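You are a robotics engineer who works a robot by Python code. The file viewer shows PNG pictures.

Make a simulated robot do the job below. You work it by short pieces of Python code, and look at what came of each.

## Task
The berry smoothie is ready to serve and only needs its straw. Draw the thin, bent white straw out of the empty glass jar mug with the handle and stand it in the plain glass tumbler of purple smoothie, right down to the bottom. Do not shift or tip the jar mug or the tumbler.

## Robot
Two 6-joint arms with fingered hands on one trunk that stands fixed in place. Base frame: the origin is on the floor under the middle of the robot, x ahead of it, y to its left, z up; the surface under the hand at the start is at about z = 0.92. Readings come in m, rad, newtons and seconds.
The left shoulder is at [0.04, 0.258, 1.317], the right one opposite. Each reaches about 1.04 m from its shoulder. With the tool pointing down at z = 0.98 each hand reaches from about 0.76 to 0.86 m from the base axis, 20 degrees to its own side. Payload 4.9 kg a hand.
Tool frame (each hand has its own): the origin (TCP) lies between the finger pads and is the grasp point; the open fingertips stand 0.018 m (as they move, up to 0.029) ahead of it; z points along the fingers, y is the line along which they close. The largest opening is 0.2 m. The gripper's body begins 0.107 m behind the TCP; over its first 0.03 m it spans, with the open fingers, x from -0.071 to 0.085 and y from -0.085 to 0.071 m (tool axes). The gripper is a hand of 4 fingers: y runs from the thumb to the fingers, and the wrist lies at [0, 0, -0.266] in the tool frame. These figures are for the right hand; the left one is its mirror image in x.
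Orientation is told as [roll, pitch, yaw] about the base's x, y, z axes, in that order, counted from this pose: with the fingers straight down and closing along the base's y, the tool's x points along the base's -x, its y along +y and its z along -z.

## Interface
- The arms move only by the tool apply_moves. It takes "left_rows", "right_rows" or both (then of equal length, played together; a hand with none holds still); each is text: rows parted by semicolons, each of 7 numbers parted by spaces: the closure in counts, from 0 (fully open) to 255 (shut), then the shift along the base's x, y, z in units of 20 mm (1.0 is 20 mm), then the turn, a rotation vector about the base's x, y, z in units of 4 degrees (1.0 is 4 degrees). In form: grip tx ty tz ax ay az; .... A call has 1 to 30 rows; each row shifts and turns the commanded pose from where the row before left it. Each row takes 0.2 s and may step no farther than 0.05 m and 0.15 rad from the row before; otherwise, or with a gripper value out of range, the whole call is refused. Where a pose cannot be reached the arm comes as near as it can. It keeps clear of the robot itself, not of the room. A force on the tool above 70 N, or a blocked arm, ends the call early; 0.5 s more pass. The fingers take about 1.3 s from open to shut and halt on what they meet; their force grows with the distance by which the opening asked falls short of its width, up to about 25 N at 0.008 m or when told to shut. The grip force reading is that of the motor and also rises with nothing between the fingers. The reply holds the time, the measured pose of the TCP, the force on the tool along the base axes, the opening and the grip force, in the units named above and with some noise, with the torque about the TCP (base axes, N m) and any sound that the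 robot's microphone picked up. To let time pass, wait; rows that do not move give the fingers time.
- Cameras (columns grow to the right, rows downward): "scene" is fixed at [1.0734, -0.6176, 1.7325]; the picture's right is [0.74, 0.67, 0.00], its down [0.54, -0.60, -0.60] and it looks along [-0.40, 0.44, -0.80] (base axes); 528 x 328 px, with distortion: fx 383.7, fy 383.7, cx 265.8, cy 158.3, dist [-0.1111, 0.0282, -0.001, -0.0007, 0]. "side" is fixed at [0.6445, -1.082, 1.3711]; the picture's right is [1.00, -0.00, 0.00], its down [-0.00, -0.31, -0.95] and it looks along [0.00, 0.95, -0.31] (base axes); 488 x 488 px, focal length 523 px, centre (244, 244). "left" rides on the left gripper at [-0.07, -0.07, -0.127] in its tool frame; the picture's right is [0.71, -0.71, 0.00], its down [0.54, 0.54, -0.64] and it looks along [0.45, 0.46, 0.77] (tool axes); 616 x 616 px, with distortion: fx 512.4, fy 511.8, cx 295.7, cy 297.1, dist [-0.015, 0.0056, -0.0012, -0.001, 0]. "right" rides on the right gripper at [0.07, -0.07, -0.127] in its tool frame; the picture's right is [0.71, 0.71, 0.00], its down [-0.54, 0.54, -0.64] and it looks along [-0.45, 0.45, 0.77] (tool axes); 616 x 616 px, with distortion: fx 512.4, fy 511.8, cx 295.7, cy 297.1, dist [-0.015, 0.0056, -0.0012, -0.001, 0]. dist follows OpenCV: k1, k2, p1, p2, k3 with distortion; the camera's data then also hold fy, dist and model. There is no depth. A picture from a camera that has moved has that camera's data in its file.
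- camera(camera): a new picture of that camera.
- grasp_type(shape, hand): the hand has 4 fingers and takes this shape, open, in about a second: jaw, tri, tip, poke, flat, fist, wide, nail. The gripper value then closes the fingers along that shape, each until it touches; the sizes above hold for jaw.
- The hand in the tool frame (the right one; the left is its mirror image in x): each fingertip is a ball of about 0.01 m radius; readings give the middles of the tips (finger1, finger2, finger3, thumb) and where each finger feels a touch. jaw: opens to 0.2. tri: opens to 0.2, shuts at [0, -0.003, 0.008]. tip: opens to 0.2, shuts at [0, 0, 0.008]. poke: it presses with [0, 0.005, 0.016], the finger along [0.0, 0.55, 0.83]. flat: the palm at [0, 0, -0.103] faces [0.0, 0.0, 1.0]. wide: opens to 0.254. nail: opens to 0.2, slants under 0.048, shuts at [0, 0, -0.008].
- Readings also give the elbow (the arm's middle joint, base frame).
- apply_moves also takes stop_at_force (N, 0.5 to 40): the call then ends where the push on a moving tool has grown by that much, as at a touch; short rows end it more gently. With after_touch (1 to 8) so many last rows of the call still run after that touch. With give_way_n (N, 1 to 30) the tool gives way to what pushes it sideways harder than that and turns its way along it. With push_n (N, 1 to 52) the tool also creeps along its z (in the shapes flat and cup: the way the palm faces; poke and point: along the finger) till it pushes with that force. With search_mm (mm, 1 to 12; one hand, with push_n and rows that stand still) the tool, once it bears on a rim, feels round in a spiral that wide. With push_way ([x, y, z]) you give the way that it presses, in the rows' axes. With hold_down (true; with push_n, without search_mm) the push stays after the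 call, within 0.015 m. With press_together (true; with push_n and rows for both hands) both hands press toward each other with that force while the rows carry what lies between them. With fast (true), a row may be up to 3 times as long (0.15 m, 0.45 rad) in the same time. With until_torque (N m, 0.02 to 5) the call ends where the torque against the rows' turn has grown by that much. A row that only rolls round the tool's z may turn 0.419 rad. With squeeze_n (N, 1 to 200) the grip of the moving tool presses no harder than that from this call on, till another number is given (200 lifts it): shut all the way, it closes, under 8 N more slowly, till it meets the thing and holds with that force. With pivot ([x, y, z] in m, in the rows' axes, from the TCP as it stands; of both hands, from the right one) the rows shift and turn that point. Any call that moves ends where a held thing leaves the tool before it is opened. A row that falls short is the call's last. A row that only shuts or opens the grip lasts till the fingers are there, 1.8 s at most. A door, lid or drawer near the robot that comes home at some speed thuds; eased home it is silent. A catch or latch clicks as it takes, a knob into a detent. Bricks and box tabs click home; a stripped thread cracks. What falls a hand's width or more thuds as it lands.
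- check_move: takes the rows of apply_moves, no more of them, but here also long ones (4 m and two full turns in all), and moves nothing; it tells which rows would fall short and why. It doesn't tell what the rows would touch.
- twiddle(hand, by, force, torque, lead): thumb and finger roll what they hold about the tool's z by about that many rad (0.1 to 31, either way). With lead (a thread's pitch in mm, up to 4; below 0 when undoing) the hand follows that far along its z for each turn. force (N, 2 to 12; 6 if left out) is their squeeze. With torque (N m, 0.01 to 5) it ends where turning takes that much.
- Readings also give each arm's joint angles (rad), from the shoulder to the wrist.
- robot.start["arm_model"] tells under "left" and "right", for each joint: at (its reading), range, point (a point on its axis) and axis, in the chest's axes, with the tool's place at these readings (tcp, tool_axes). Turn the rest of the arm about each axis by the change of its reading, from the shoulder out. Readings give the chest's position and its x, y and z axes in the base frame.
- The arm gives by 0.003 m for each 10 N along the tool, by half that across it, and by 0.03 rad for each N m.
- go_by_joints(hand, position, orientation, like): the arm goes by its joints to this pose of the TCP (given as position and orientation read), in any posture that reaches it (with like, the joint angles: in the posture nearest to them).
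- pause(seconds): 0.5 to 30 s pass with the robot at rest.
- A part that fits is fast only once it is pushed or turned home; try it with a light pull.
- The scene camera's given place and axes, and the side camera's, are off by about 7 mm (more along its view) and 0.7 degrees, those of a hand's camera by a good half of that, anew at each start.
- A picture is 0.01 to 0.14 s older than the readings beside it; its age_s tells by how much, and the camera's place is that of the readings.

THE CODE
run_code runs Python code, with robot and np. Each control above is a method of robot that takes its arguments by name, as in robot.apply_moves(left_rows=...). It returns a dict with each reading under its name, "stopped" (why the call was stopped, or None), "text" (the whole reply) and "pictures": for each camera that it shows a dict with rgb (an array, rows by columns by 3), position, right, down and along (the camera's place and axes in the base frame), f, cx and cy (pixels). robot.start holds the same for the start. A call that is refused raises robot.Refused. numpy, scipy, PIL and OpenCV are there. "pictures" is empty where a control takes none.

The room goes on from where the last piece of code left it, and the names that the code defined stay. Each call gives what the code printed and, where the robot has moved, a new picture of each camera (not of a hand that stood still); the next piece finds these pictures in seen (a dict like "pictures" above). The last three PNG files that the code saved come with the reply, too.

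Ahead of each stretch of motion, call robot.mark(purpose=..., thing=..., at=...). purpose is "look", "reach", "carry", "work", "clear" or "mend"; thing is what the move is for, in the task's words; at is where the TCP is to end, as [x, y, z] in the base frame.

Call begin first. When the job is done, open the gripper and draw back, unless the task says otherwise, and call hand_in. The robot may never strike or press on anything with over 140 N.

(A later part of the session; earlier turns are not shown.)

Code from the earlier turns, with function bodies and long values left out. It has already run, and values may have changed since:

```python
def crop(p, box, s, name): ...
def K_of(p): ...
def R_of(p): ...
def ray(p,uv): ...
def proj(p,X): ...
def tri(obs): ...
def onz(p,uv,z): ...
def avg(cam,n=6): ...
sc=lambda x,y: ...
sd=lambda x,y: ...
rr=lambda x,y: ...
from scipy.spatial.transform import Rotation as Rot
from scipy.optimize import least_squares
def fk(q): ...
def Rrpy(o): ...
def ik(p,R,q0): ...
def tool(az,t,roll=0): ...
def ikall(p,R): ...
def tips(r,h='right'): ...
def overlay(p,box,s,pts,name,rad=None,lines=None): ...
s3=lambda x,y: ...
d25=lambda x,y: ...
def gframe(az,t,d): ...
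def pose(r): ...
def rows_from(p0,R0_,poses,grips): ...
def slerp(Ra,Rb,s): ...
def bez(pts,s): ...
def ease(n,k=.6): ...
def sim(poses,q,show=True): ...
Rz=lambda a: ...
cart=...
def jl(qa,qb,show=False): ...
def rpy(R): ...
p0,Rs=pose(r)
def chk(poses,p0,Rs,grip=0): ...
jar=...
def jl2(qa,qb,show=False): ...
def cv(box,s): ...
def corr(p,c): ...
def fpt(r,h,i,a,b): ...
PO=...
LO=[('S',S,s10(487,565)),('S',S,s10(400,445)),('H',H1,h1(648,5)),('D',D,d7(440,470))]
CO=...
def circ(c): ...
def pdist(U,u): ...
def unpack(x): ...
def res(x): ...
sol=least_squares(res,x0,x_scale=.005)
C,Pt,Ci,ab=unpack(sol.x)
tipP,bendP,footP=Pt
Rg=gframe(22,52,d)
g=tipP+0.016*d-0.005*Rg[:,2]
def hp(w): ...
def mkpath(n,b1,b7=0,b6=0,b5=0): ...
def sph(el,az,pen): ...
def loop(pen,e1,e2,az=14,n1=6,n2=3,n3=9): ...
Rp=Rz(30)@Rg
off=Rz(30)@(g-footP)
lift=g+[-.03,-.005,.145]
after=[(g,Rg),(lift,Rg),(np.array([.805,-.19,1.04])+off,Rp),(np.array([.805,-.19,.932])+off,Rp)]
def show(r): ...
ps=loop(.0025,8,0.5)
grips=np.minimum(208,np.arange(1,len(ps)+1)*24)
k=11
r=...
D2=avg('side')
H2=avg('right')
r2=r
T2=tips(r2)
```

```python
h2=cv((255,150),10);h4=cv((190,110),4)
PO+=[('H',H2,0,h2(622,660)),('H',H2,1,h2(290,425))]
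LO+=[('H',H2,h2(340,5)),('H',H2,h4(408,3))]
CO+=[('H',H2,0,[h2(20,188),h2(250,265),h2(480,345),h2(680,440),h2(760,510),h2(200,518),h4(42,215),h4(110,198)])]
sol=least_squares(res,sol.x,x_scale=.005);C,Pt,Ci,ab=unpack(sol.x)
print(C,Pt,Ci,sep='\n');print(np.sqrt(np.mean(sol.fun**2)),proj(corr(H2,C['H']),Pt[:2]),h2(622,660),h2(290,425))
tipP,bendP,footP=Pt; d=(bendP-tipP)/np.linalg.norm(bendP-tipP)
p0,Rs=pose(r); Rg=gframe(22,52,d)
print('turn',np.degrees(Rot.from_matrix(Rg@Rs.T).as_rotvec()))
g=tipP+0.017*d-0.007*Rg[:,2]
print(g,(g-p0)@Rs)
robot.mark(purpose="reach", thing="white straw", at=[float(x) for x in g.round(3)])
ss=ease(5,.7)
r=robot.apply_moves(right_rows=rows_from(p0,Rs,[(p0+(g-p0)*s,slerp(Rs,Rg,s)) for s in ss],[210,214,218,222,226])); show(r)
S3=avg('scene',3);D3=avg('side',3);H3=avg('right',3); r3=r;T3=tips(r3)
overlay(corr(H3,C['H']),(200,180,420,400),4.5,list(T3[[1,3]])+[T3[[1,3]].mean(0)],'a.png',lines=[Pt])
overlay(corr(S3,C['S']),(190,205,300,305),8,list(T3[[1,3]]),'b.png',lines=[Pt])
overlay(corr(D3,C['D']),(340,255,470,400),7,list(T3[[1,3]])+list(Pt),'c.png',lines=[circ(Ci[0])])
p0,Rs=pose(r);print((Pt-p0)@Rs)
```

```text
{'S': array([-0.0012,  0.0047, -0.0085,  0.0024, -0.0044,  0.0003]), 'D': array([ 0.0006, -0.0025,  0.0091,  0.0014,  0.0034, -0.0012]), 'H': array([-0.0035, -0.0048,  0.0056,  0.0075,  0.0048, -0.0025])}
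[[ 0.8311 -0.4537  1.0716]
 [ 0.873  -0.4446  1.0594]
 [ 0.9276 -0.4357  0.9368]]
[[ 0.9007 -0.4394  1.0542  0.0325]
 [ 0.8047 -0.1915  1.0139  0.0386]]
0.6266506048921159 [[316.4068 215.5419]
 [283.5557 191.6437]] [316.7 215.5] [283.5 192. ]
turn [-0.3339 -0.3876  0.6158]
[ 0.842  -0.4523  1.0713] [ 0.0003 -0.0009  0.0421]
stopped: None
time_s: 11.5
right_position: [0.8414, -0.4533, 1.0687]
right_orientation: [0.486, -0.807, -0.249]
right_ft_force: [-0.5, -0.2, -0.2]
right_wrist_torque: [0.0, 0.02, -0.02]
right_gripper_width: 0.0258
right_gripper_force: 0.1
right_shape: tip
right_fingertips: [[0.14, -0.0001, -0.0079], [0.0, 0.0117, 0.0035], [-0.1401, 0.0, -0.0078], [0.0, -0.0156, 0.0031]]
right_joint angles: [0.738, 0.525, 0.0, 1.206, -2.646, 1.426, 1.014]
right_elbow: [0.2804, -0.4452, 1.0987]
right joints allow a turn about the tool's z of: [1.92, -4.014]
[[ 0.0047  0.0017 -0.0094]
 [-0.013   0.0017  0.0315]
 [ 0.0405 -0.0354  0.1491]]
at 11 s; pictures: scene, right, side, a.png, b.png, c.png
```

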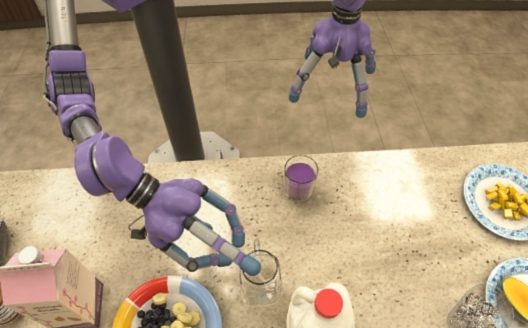

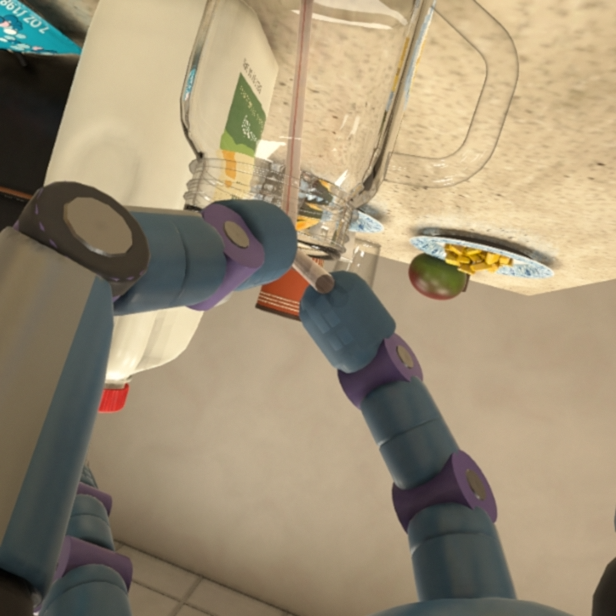

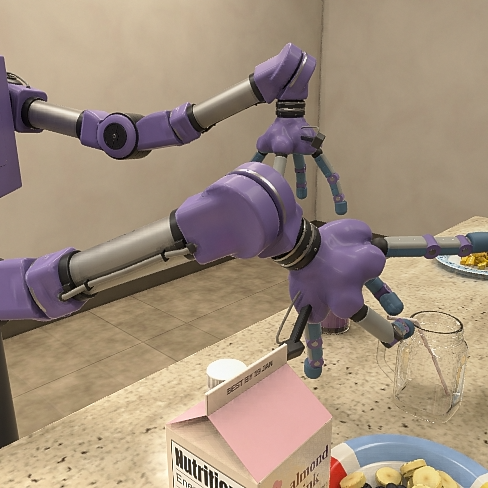

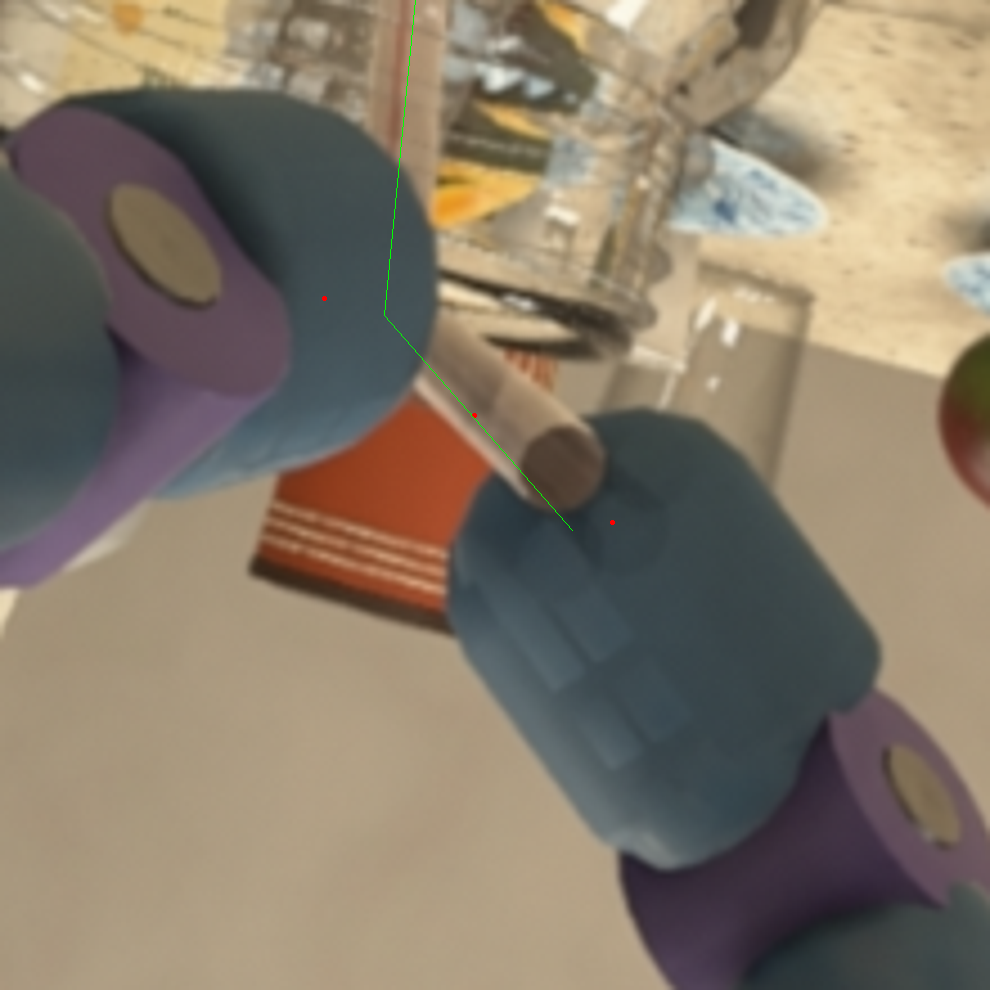

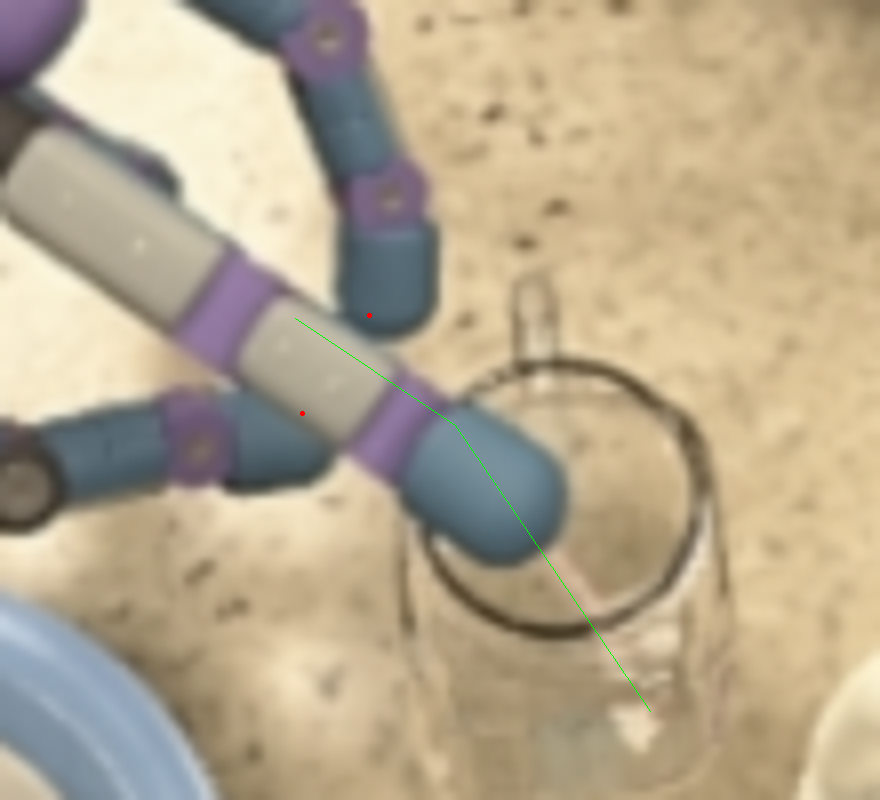

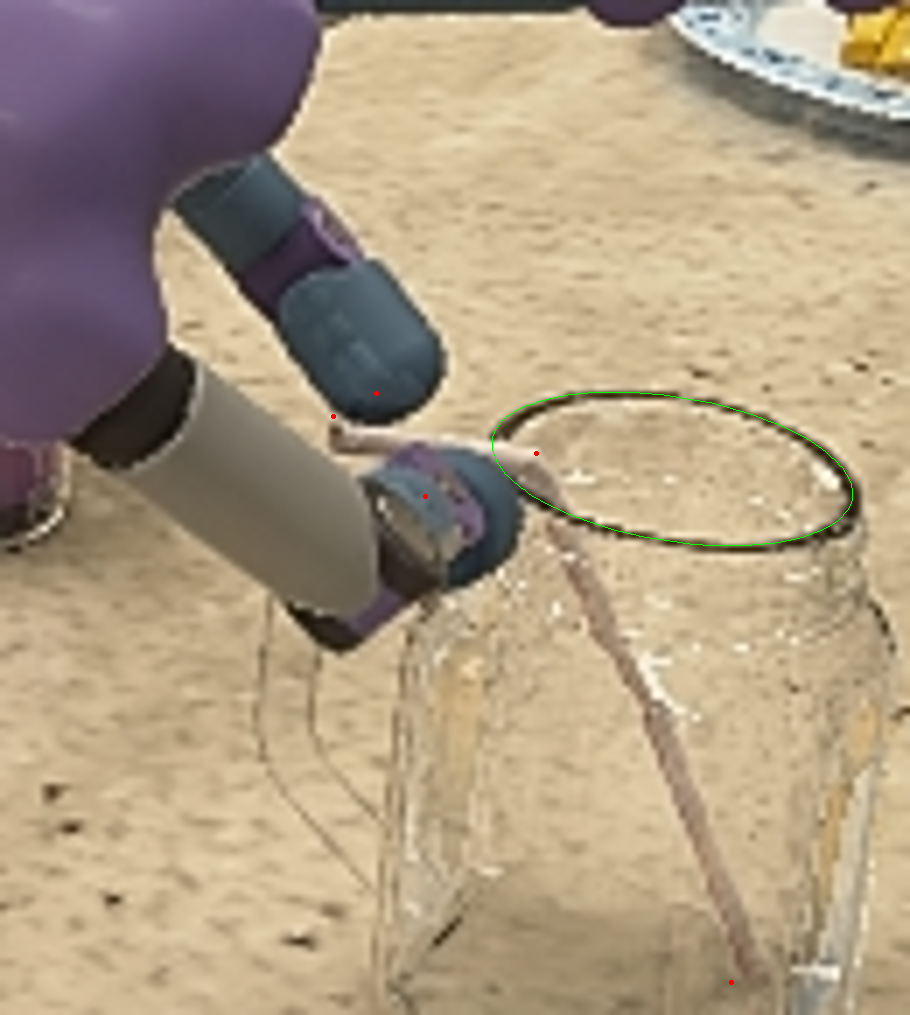

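```python
rc=robot.camera(camera='right'); print(rc['text']); print({k:v for k,v in rc.items() if k not in('pictures','text')})
crop(rc['pictures']['right'],(0,0,616,616),2,'a.png')
crop(D3,(350,270,470,400),9,'b.png')
crop(S3,(150,170,300,305),8,'c.png')
```

```text
taken
{'stopped': None, 'taken': ''}
at 11 s; pictures: a.png, b.png, c.png
```

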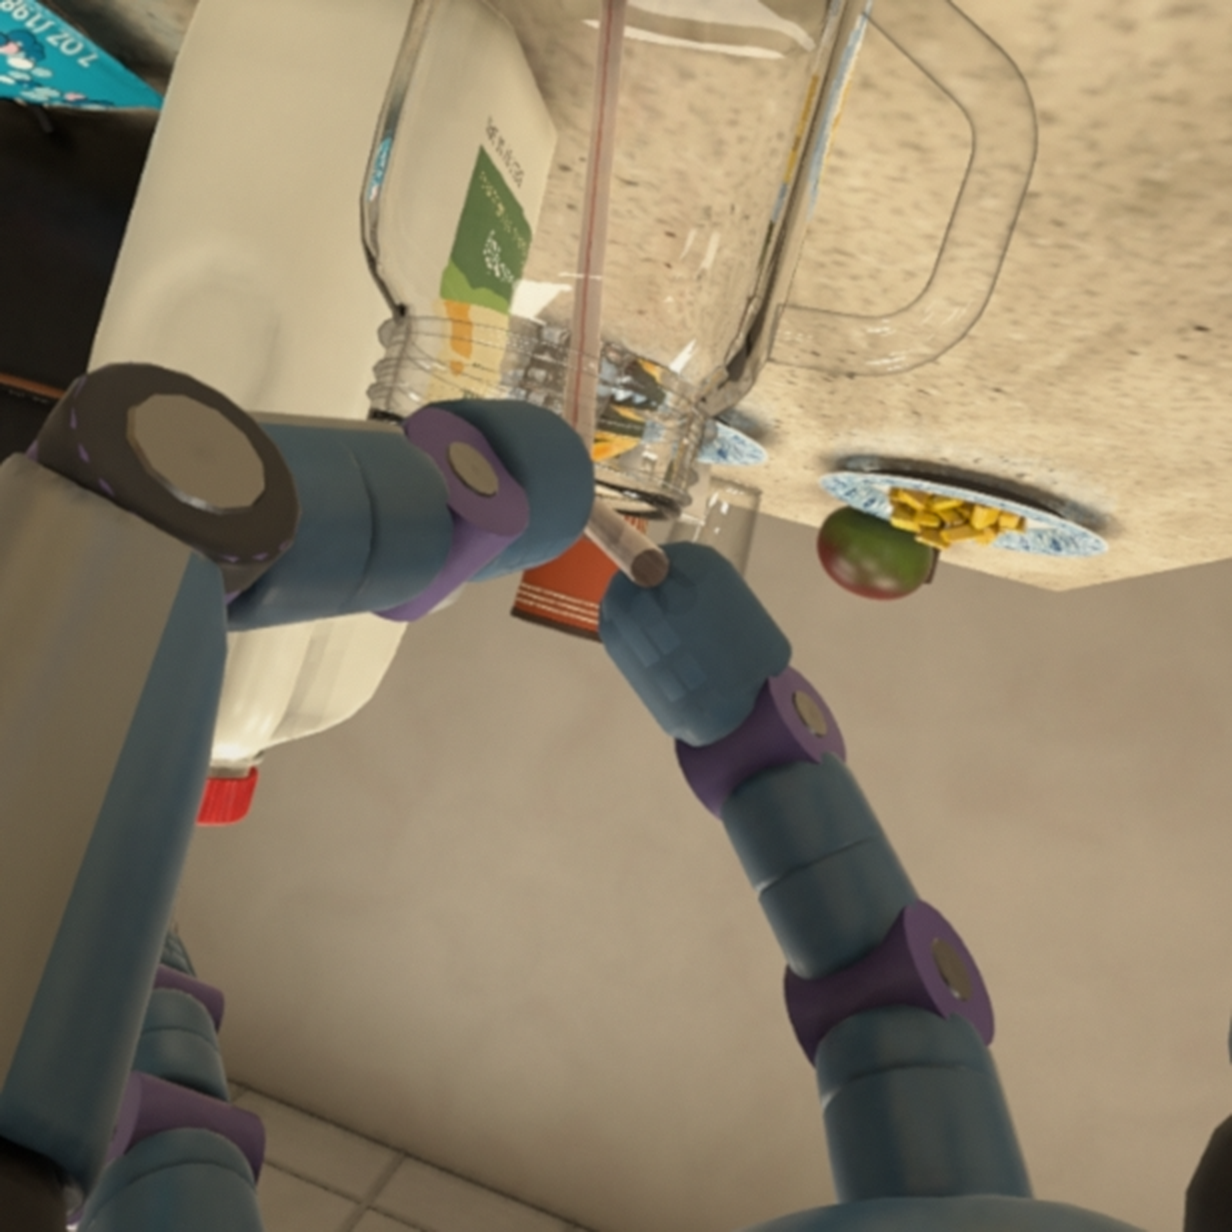

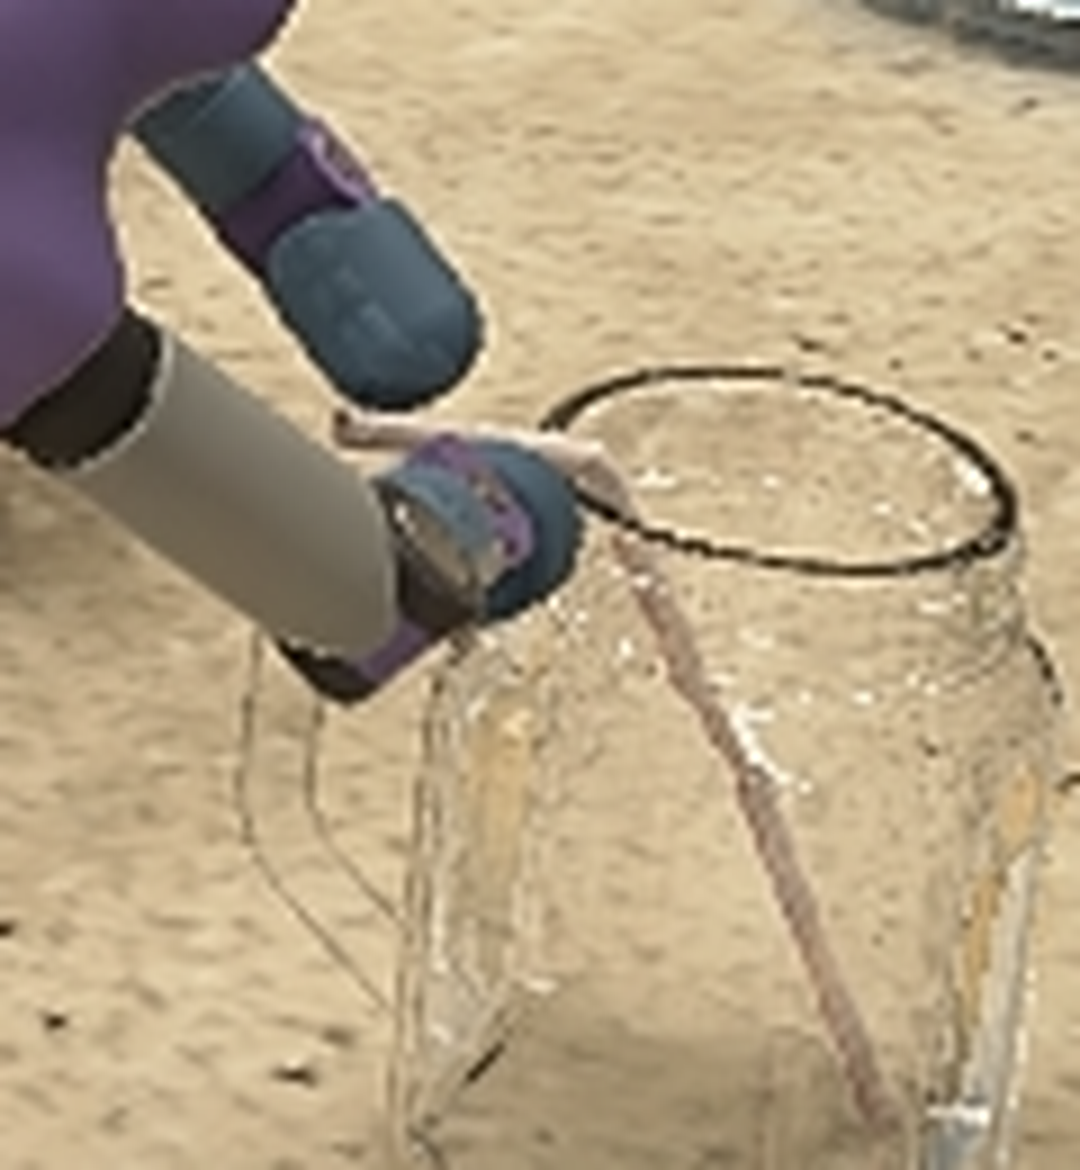

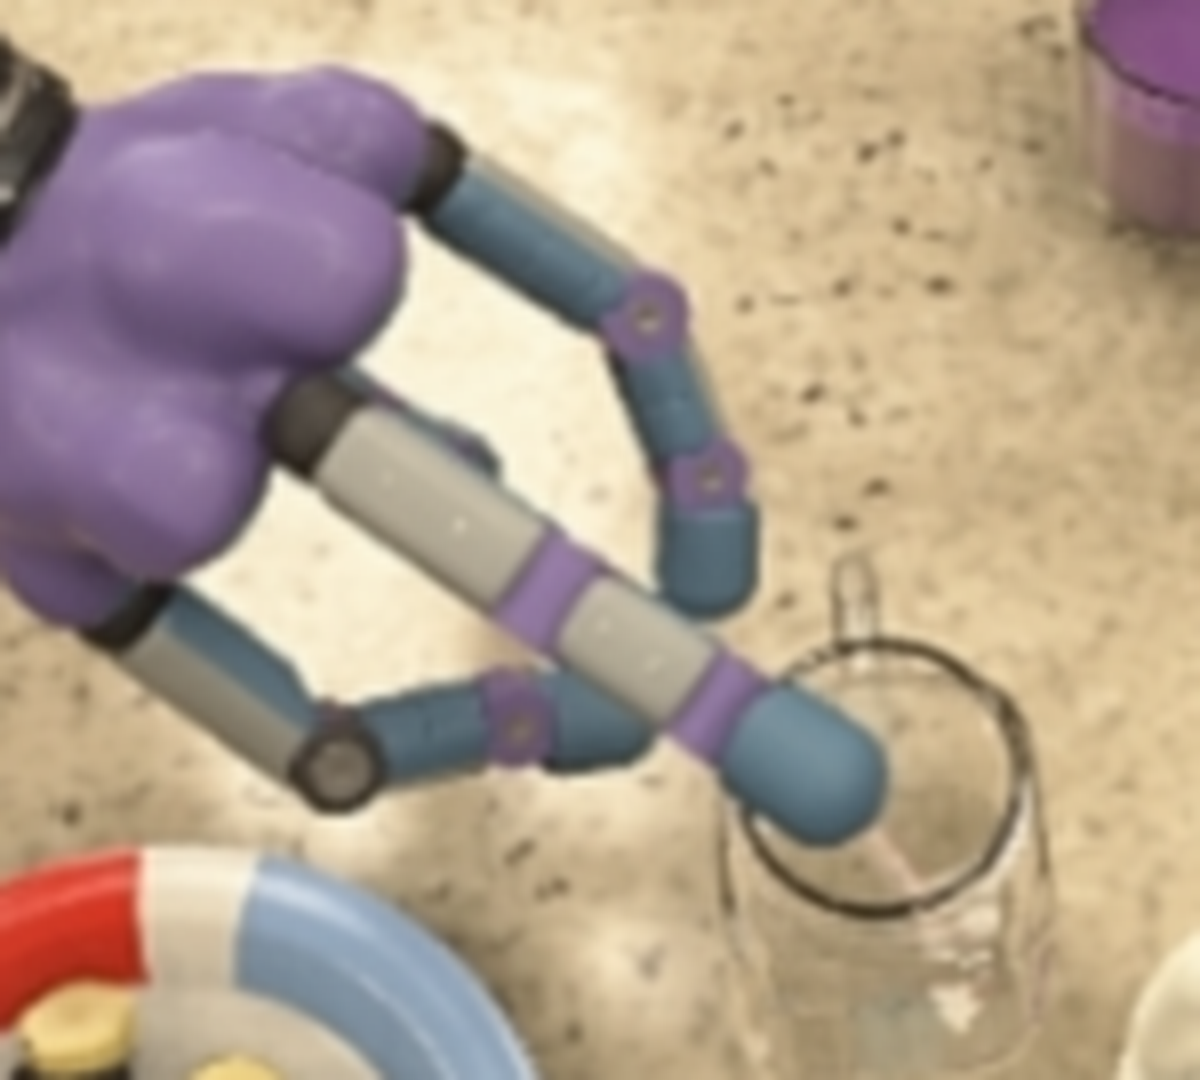

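```python
r=robot.pause(seconds=0.5); show(r)
S3=avg('scene',4);D3=avg('side',4);H3=avg('right',4); r3=r;T3=tips(r3);p0,Rs=pose(r)
H3c=corr(H3,C['H']);D3c=corr(D3,C['D'])
h45=cv((200,180),4.5);d9=cv((350,270),9)
t3,e=tri([(H3c,h45(562,467)),(D3c,d9(343,429))]);print(t3,e,(t3-p0)@Rs)
E=p0+np.array([[0,.0229,.008],[0,-.0229,.008],[0,0,.008]])@Rs.T
overlay(H3c,(200,180,420,400),4.5,list(E),'a.png',rad=.01,lines=[T3[[1,3]],[t3,bendP]])
overlay(corr(S3,C['S']),(190,205,300,305),8,list(E),'b.png',rad=.01,lines=[T3[[1,3]]])
overlay(D3c,(350,270,470,400),8,list(E),'c.png',rad=.01,lines=[T3[[1,3]]])
```

```text
stopped: None
time_s: 12.0
right_position: [0.8415, -0.4532, 1.0688]
right_orientation: [0.486, -0.805, -0.247]
right_ft_force: [0.7, 0.6, -0.6]
right_mean force: [0.05, -0.06, 0.27]
right_wrist_torque: [0.03, -0.03, 0.03]
right_gripper_width: 0.022
right_gripper_force: 0.0
right_shape: tip
right_fingertips: [[0.1454, 0.0001, -0.0118], [0.0002, 0.0195, 0.0083], [-0.145, 0.0006, -0.0119], [0.0002, -0.0217, 0.0083]]
right_joint angles: [0.738, 0.525, 0.0, 1.208, -2.648, 1.424, 1.016]
right_elbow: [0.2804, -0.4452, 1.0987]
[ 0.8316 -0.4556  1.068 ] [0.0001, 0.0001] [ 0.0068 -0.0014 -0.0075]
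at 12 s; pictures: scene, right, side, a.png, b.png, c.png
```

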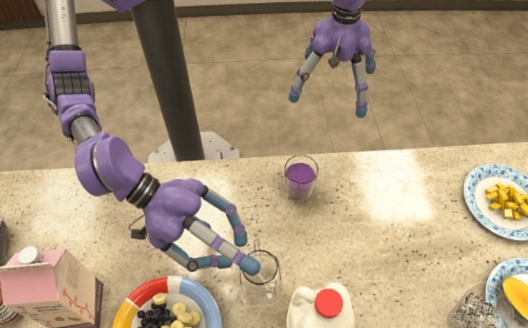

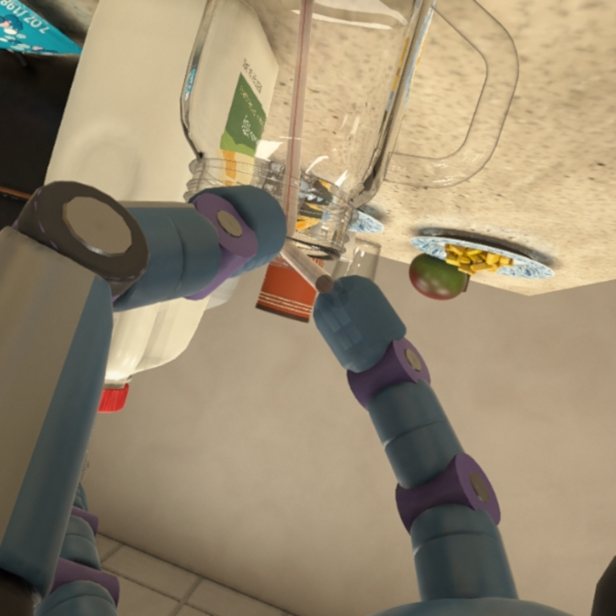

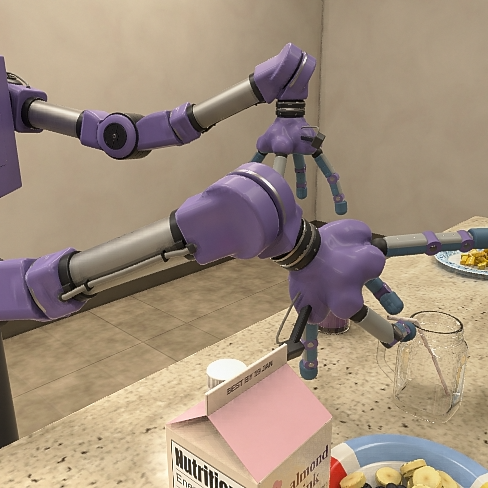

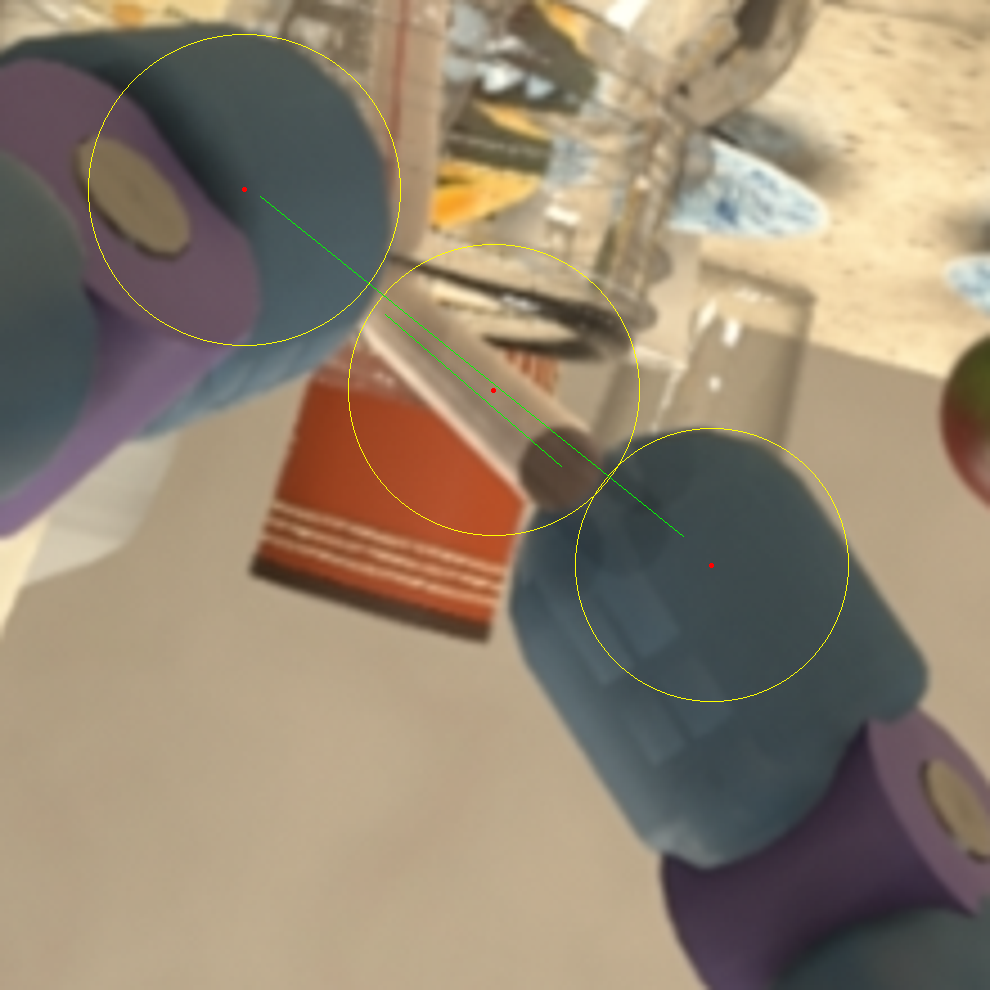

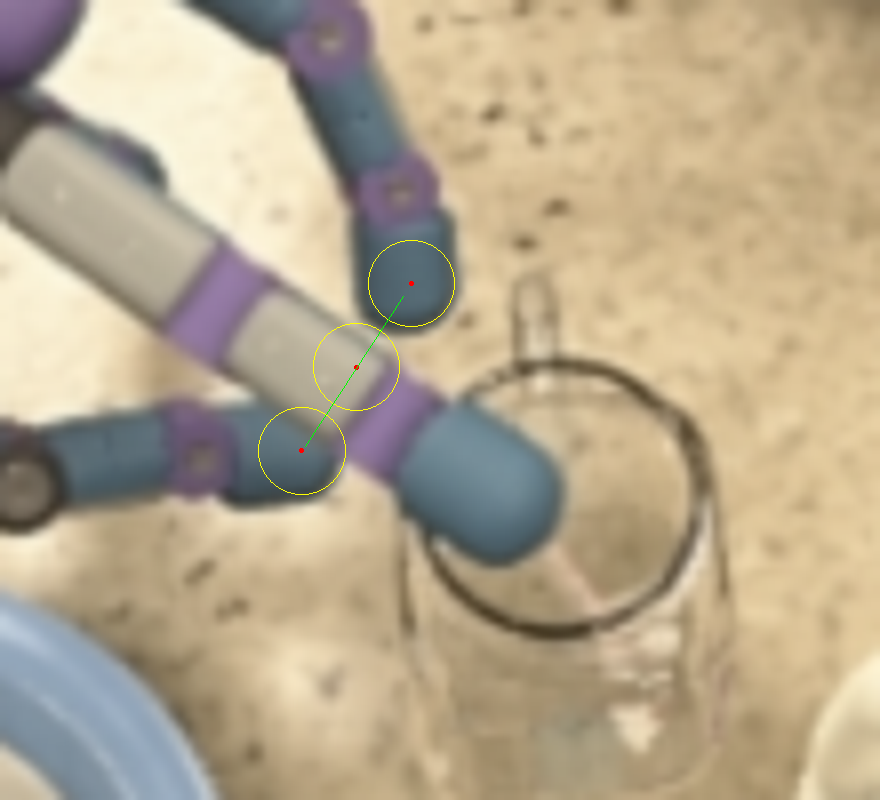

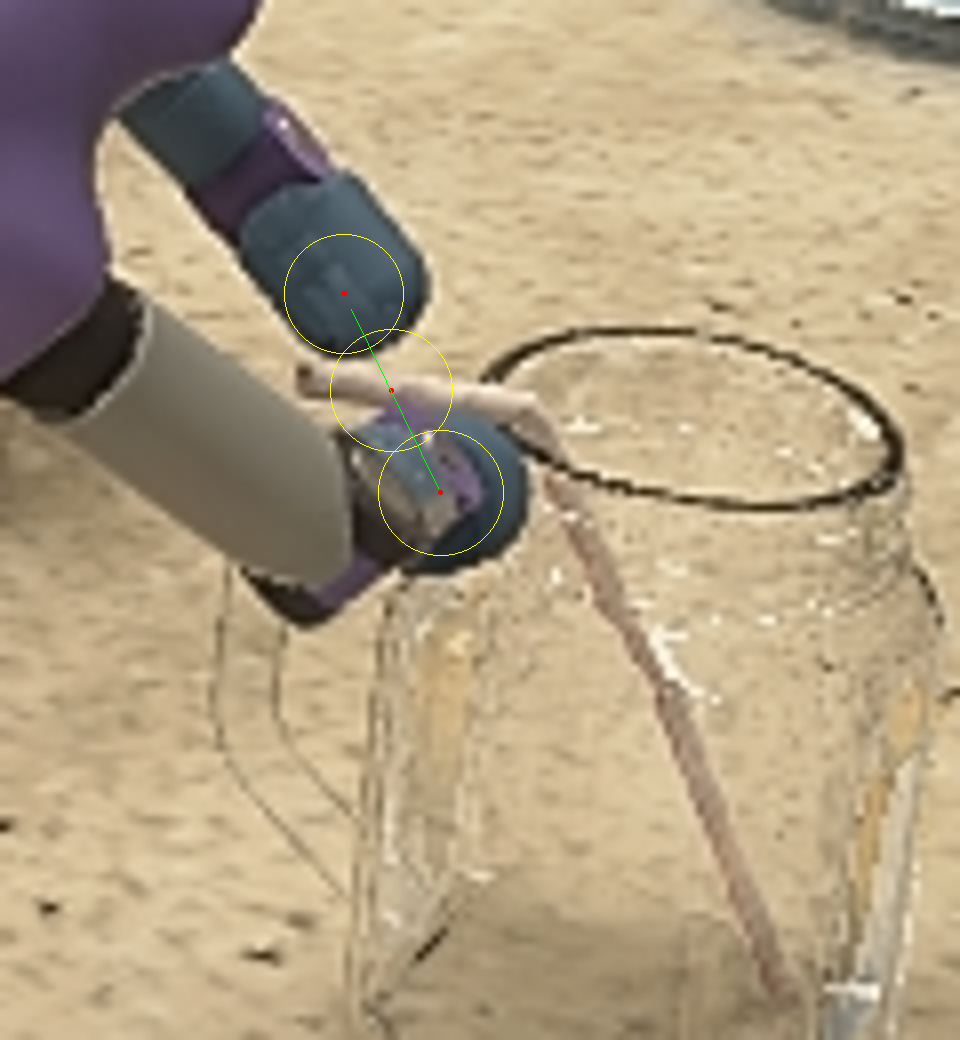

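```python
robot.mark(purpose="reach", thing="white straw", at=[float(x) for x in p0.round(3)])
r=robot.apply_moves(right_rows="255 0 0 0 0 0 0; 255 0 0 0 0 0 0; 255 0 0 0 0 0 0",squeeze_n=6); show(r)
D4=avg('side',3);H4=avg('right',3)
crop(H4,(200,150,420,400),4,'a.png');crop(D4,(350,270,480,430),7,'b.png')
```

```text
stopped: None
time_s: 13.9
right_position: [0.8415, -0.4532, 1.0688]
right_orientation: [0.486, -0.805, -0.247]
right_ft_force: [0.4, 0.3, 0.1]
right_mean force: [0.19, 0.28, 0.1]
right_wrist_torque: [-0.01, -0.01, 0.01]
right_gripper_width: 0.0003
right_gripper_force: 5.4
right_shape: tip
right_fingertips: [[0.1247, 0.0001, 0.0025], [0.0005, 0.0097, 0.0096], [-0.1253, -0.0002, 0.0021], [-0.0002, -0.01, 0.0084]]
right_touch: [-, [0.0017, 0.0033, 0.0089], -, [0.002, -0.003, 0.0092]]
right_joint angles: [0.738, 0.525, 0.0, 1.208, -2.646, 1.424, 1.016]
right_elbow: [0.2805, -0.4453, 1.1011]
right joints allow a turn about the tool's z of: [1.92, -4.014]
at 14 s; pictures: scene, right, side, a.png, b.png
```

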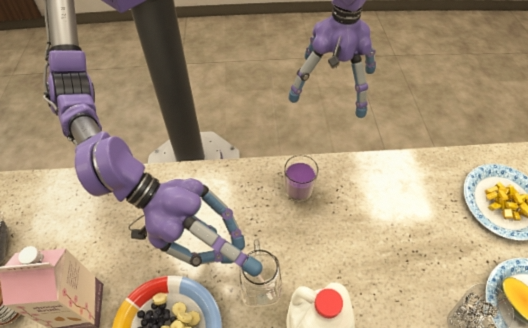

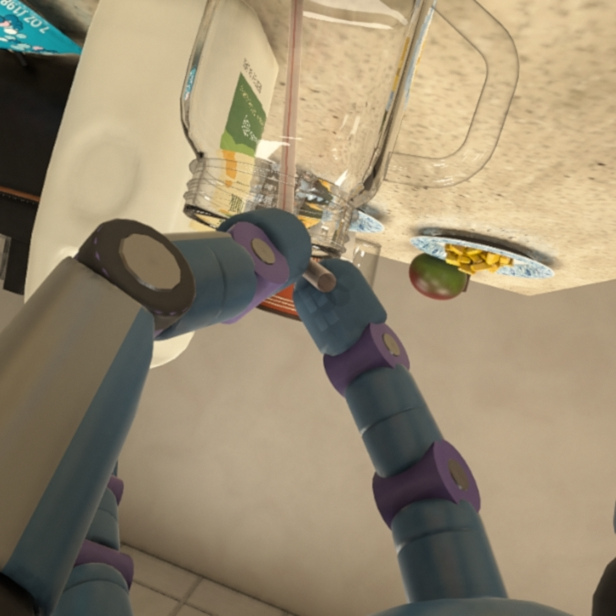

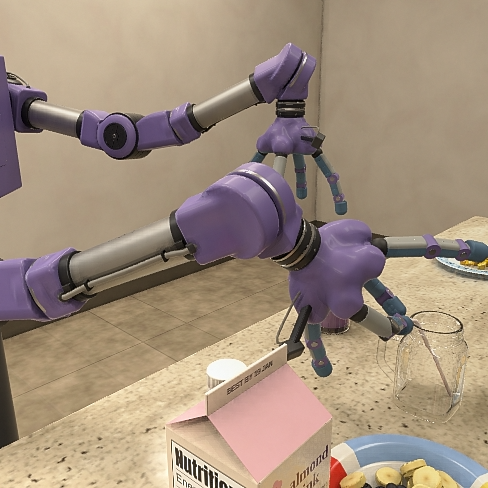

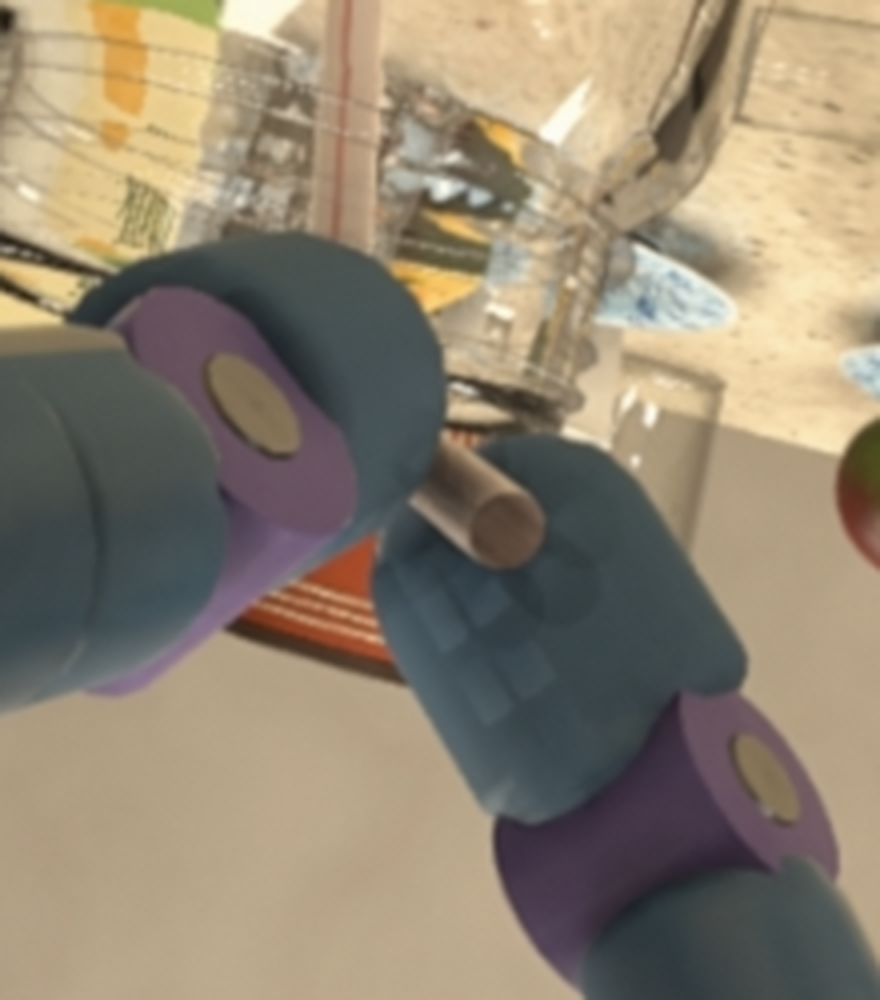

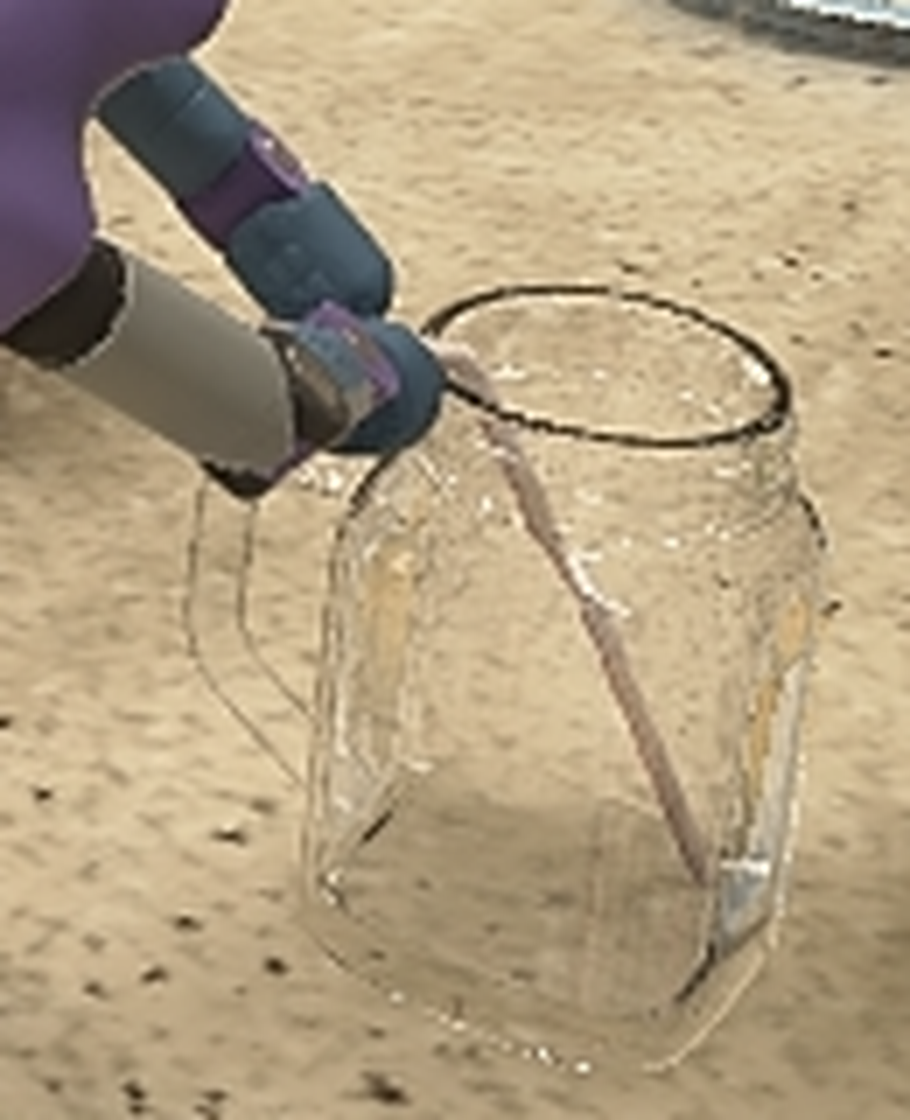

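```python
p0,Rs=pose(r)
tgt=p0+[-.040,0.001,.150]
ps=[(p0+(tgt-p0)*s,Rs) for s in ease(11,.8)]
print(chk(ps,p0,Rs,255).split('\n')[0])
sim(ps[-1:],np.array(r['right_joint angles']))
robot.mark(purpose="carry", thing="white straw", at=[float(x) for x in tgt.round(3)])
r=robot.apply_moves(right_rows=rows_from(p0,Rs,ps,[255]*len(ps))); show(r)
S5=avg('scene',4);D5=avg('side',4);H5=avg('right',3); r5=r
crop(D5,(340,180,480,360),6,'a.png');crop(S5,(170,170,310,310),7,'b.png')
```

```text
every row is in reach
[ 0.802 -0.452  1.219] q [ 0.86  0.62  1.4  -2.75  1.75  1.07] e0.000 elb [ 0.29 -0.47  1.14] wr [ 0.61 -0.53  1.38] low [ 0.7  -0.43  1.12] up [ 0.89 -0.48  1.32] cam [ 0.67 -0.54  1.22]
stopped: None
time_s: 16.5
right_position: [0.8022, -0.4506, 1.2198]
right_orientation: [0.485, -0.805, -0.247]
right_ft_force: [-0.3, 0.5, -0.3]
right_wrist_torque: [0.03, 0.0, 0.0]
right_gripper_width: 0.0003
right_gripper_force: 6.0
right_shape: tip
right_fingertips: [[0.1191, 0.0005, 0.0058], [0.0005, 0.0097, 0.0096], [-0.1193, -0.0002, 0.0057], [-0.0002, -0.01, 0.0084]]
right_touch: [-, [0.0021, 0.0027, 0.0099], -, [0.0015, -0.0026, 0.0088]]
right_joint angles: [0.862, 0.614, 0.0, 1.398, -2.758, 1.749, 1.068]
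right_elbow: [0.2933, -0.4747, 1.1459]
right joints allow a turn about the tool's z of: [1.92, -4.014]
at 17 s; pictures: scene, right, side, a.png, b.png
```

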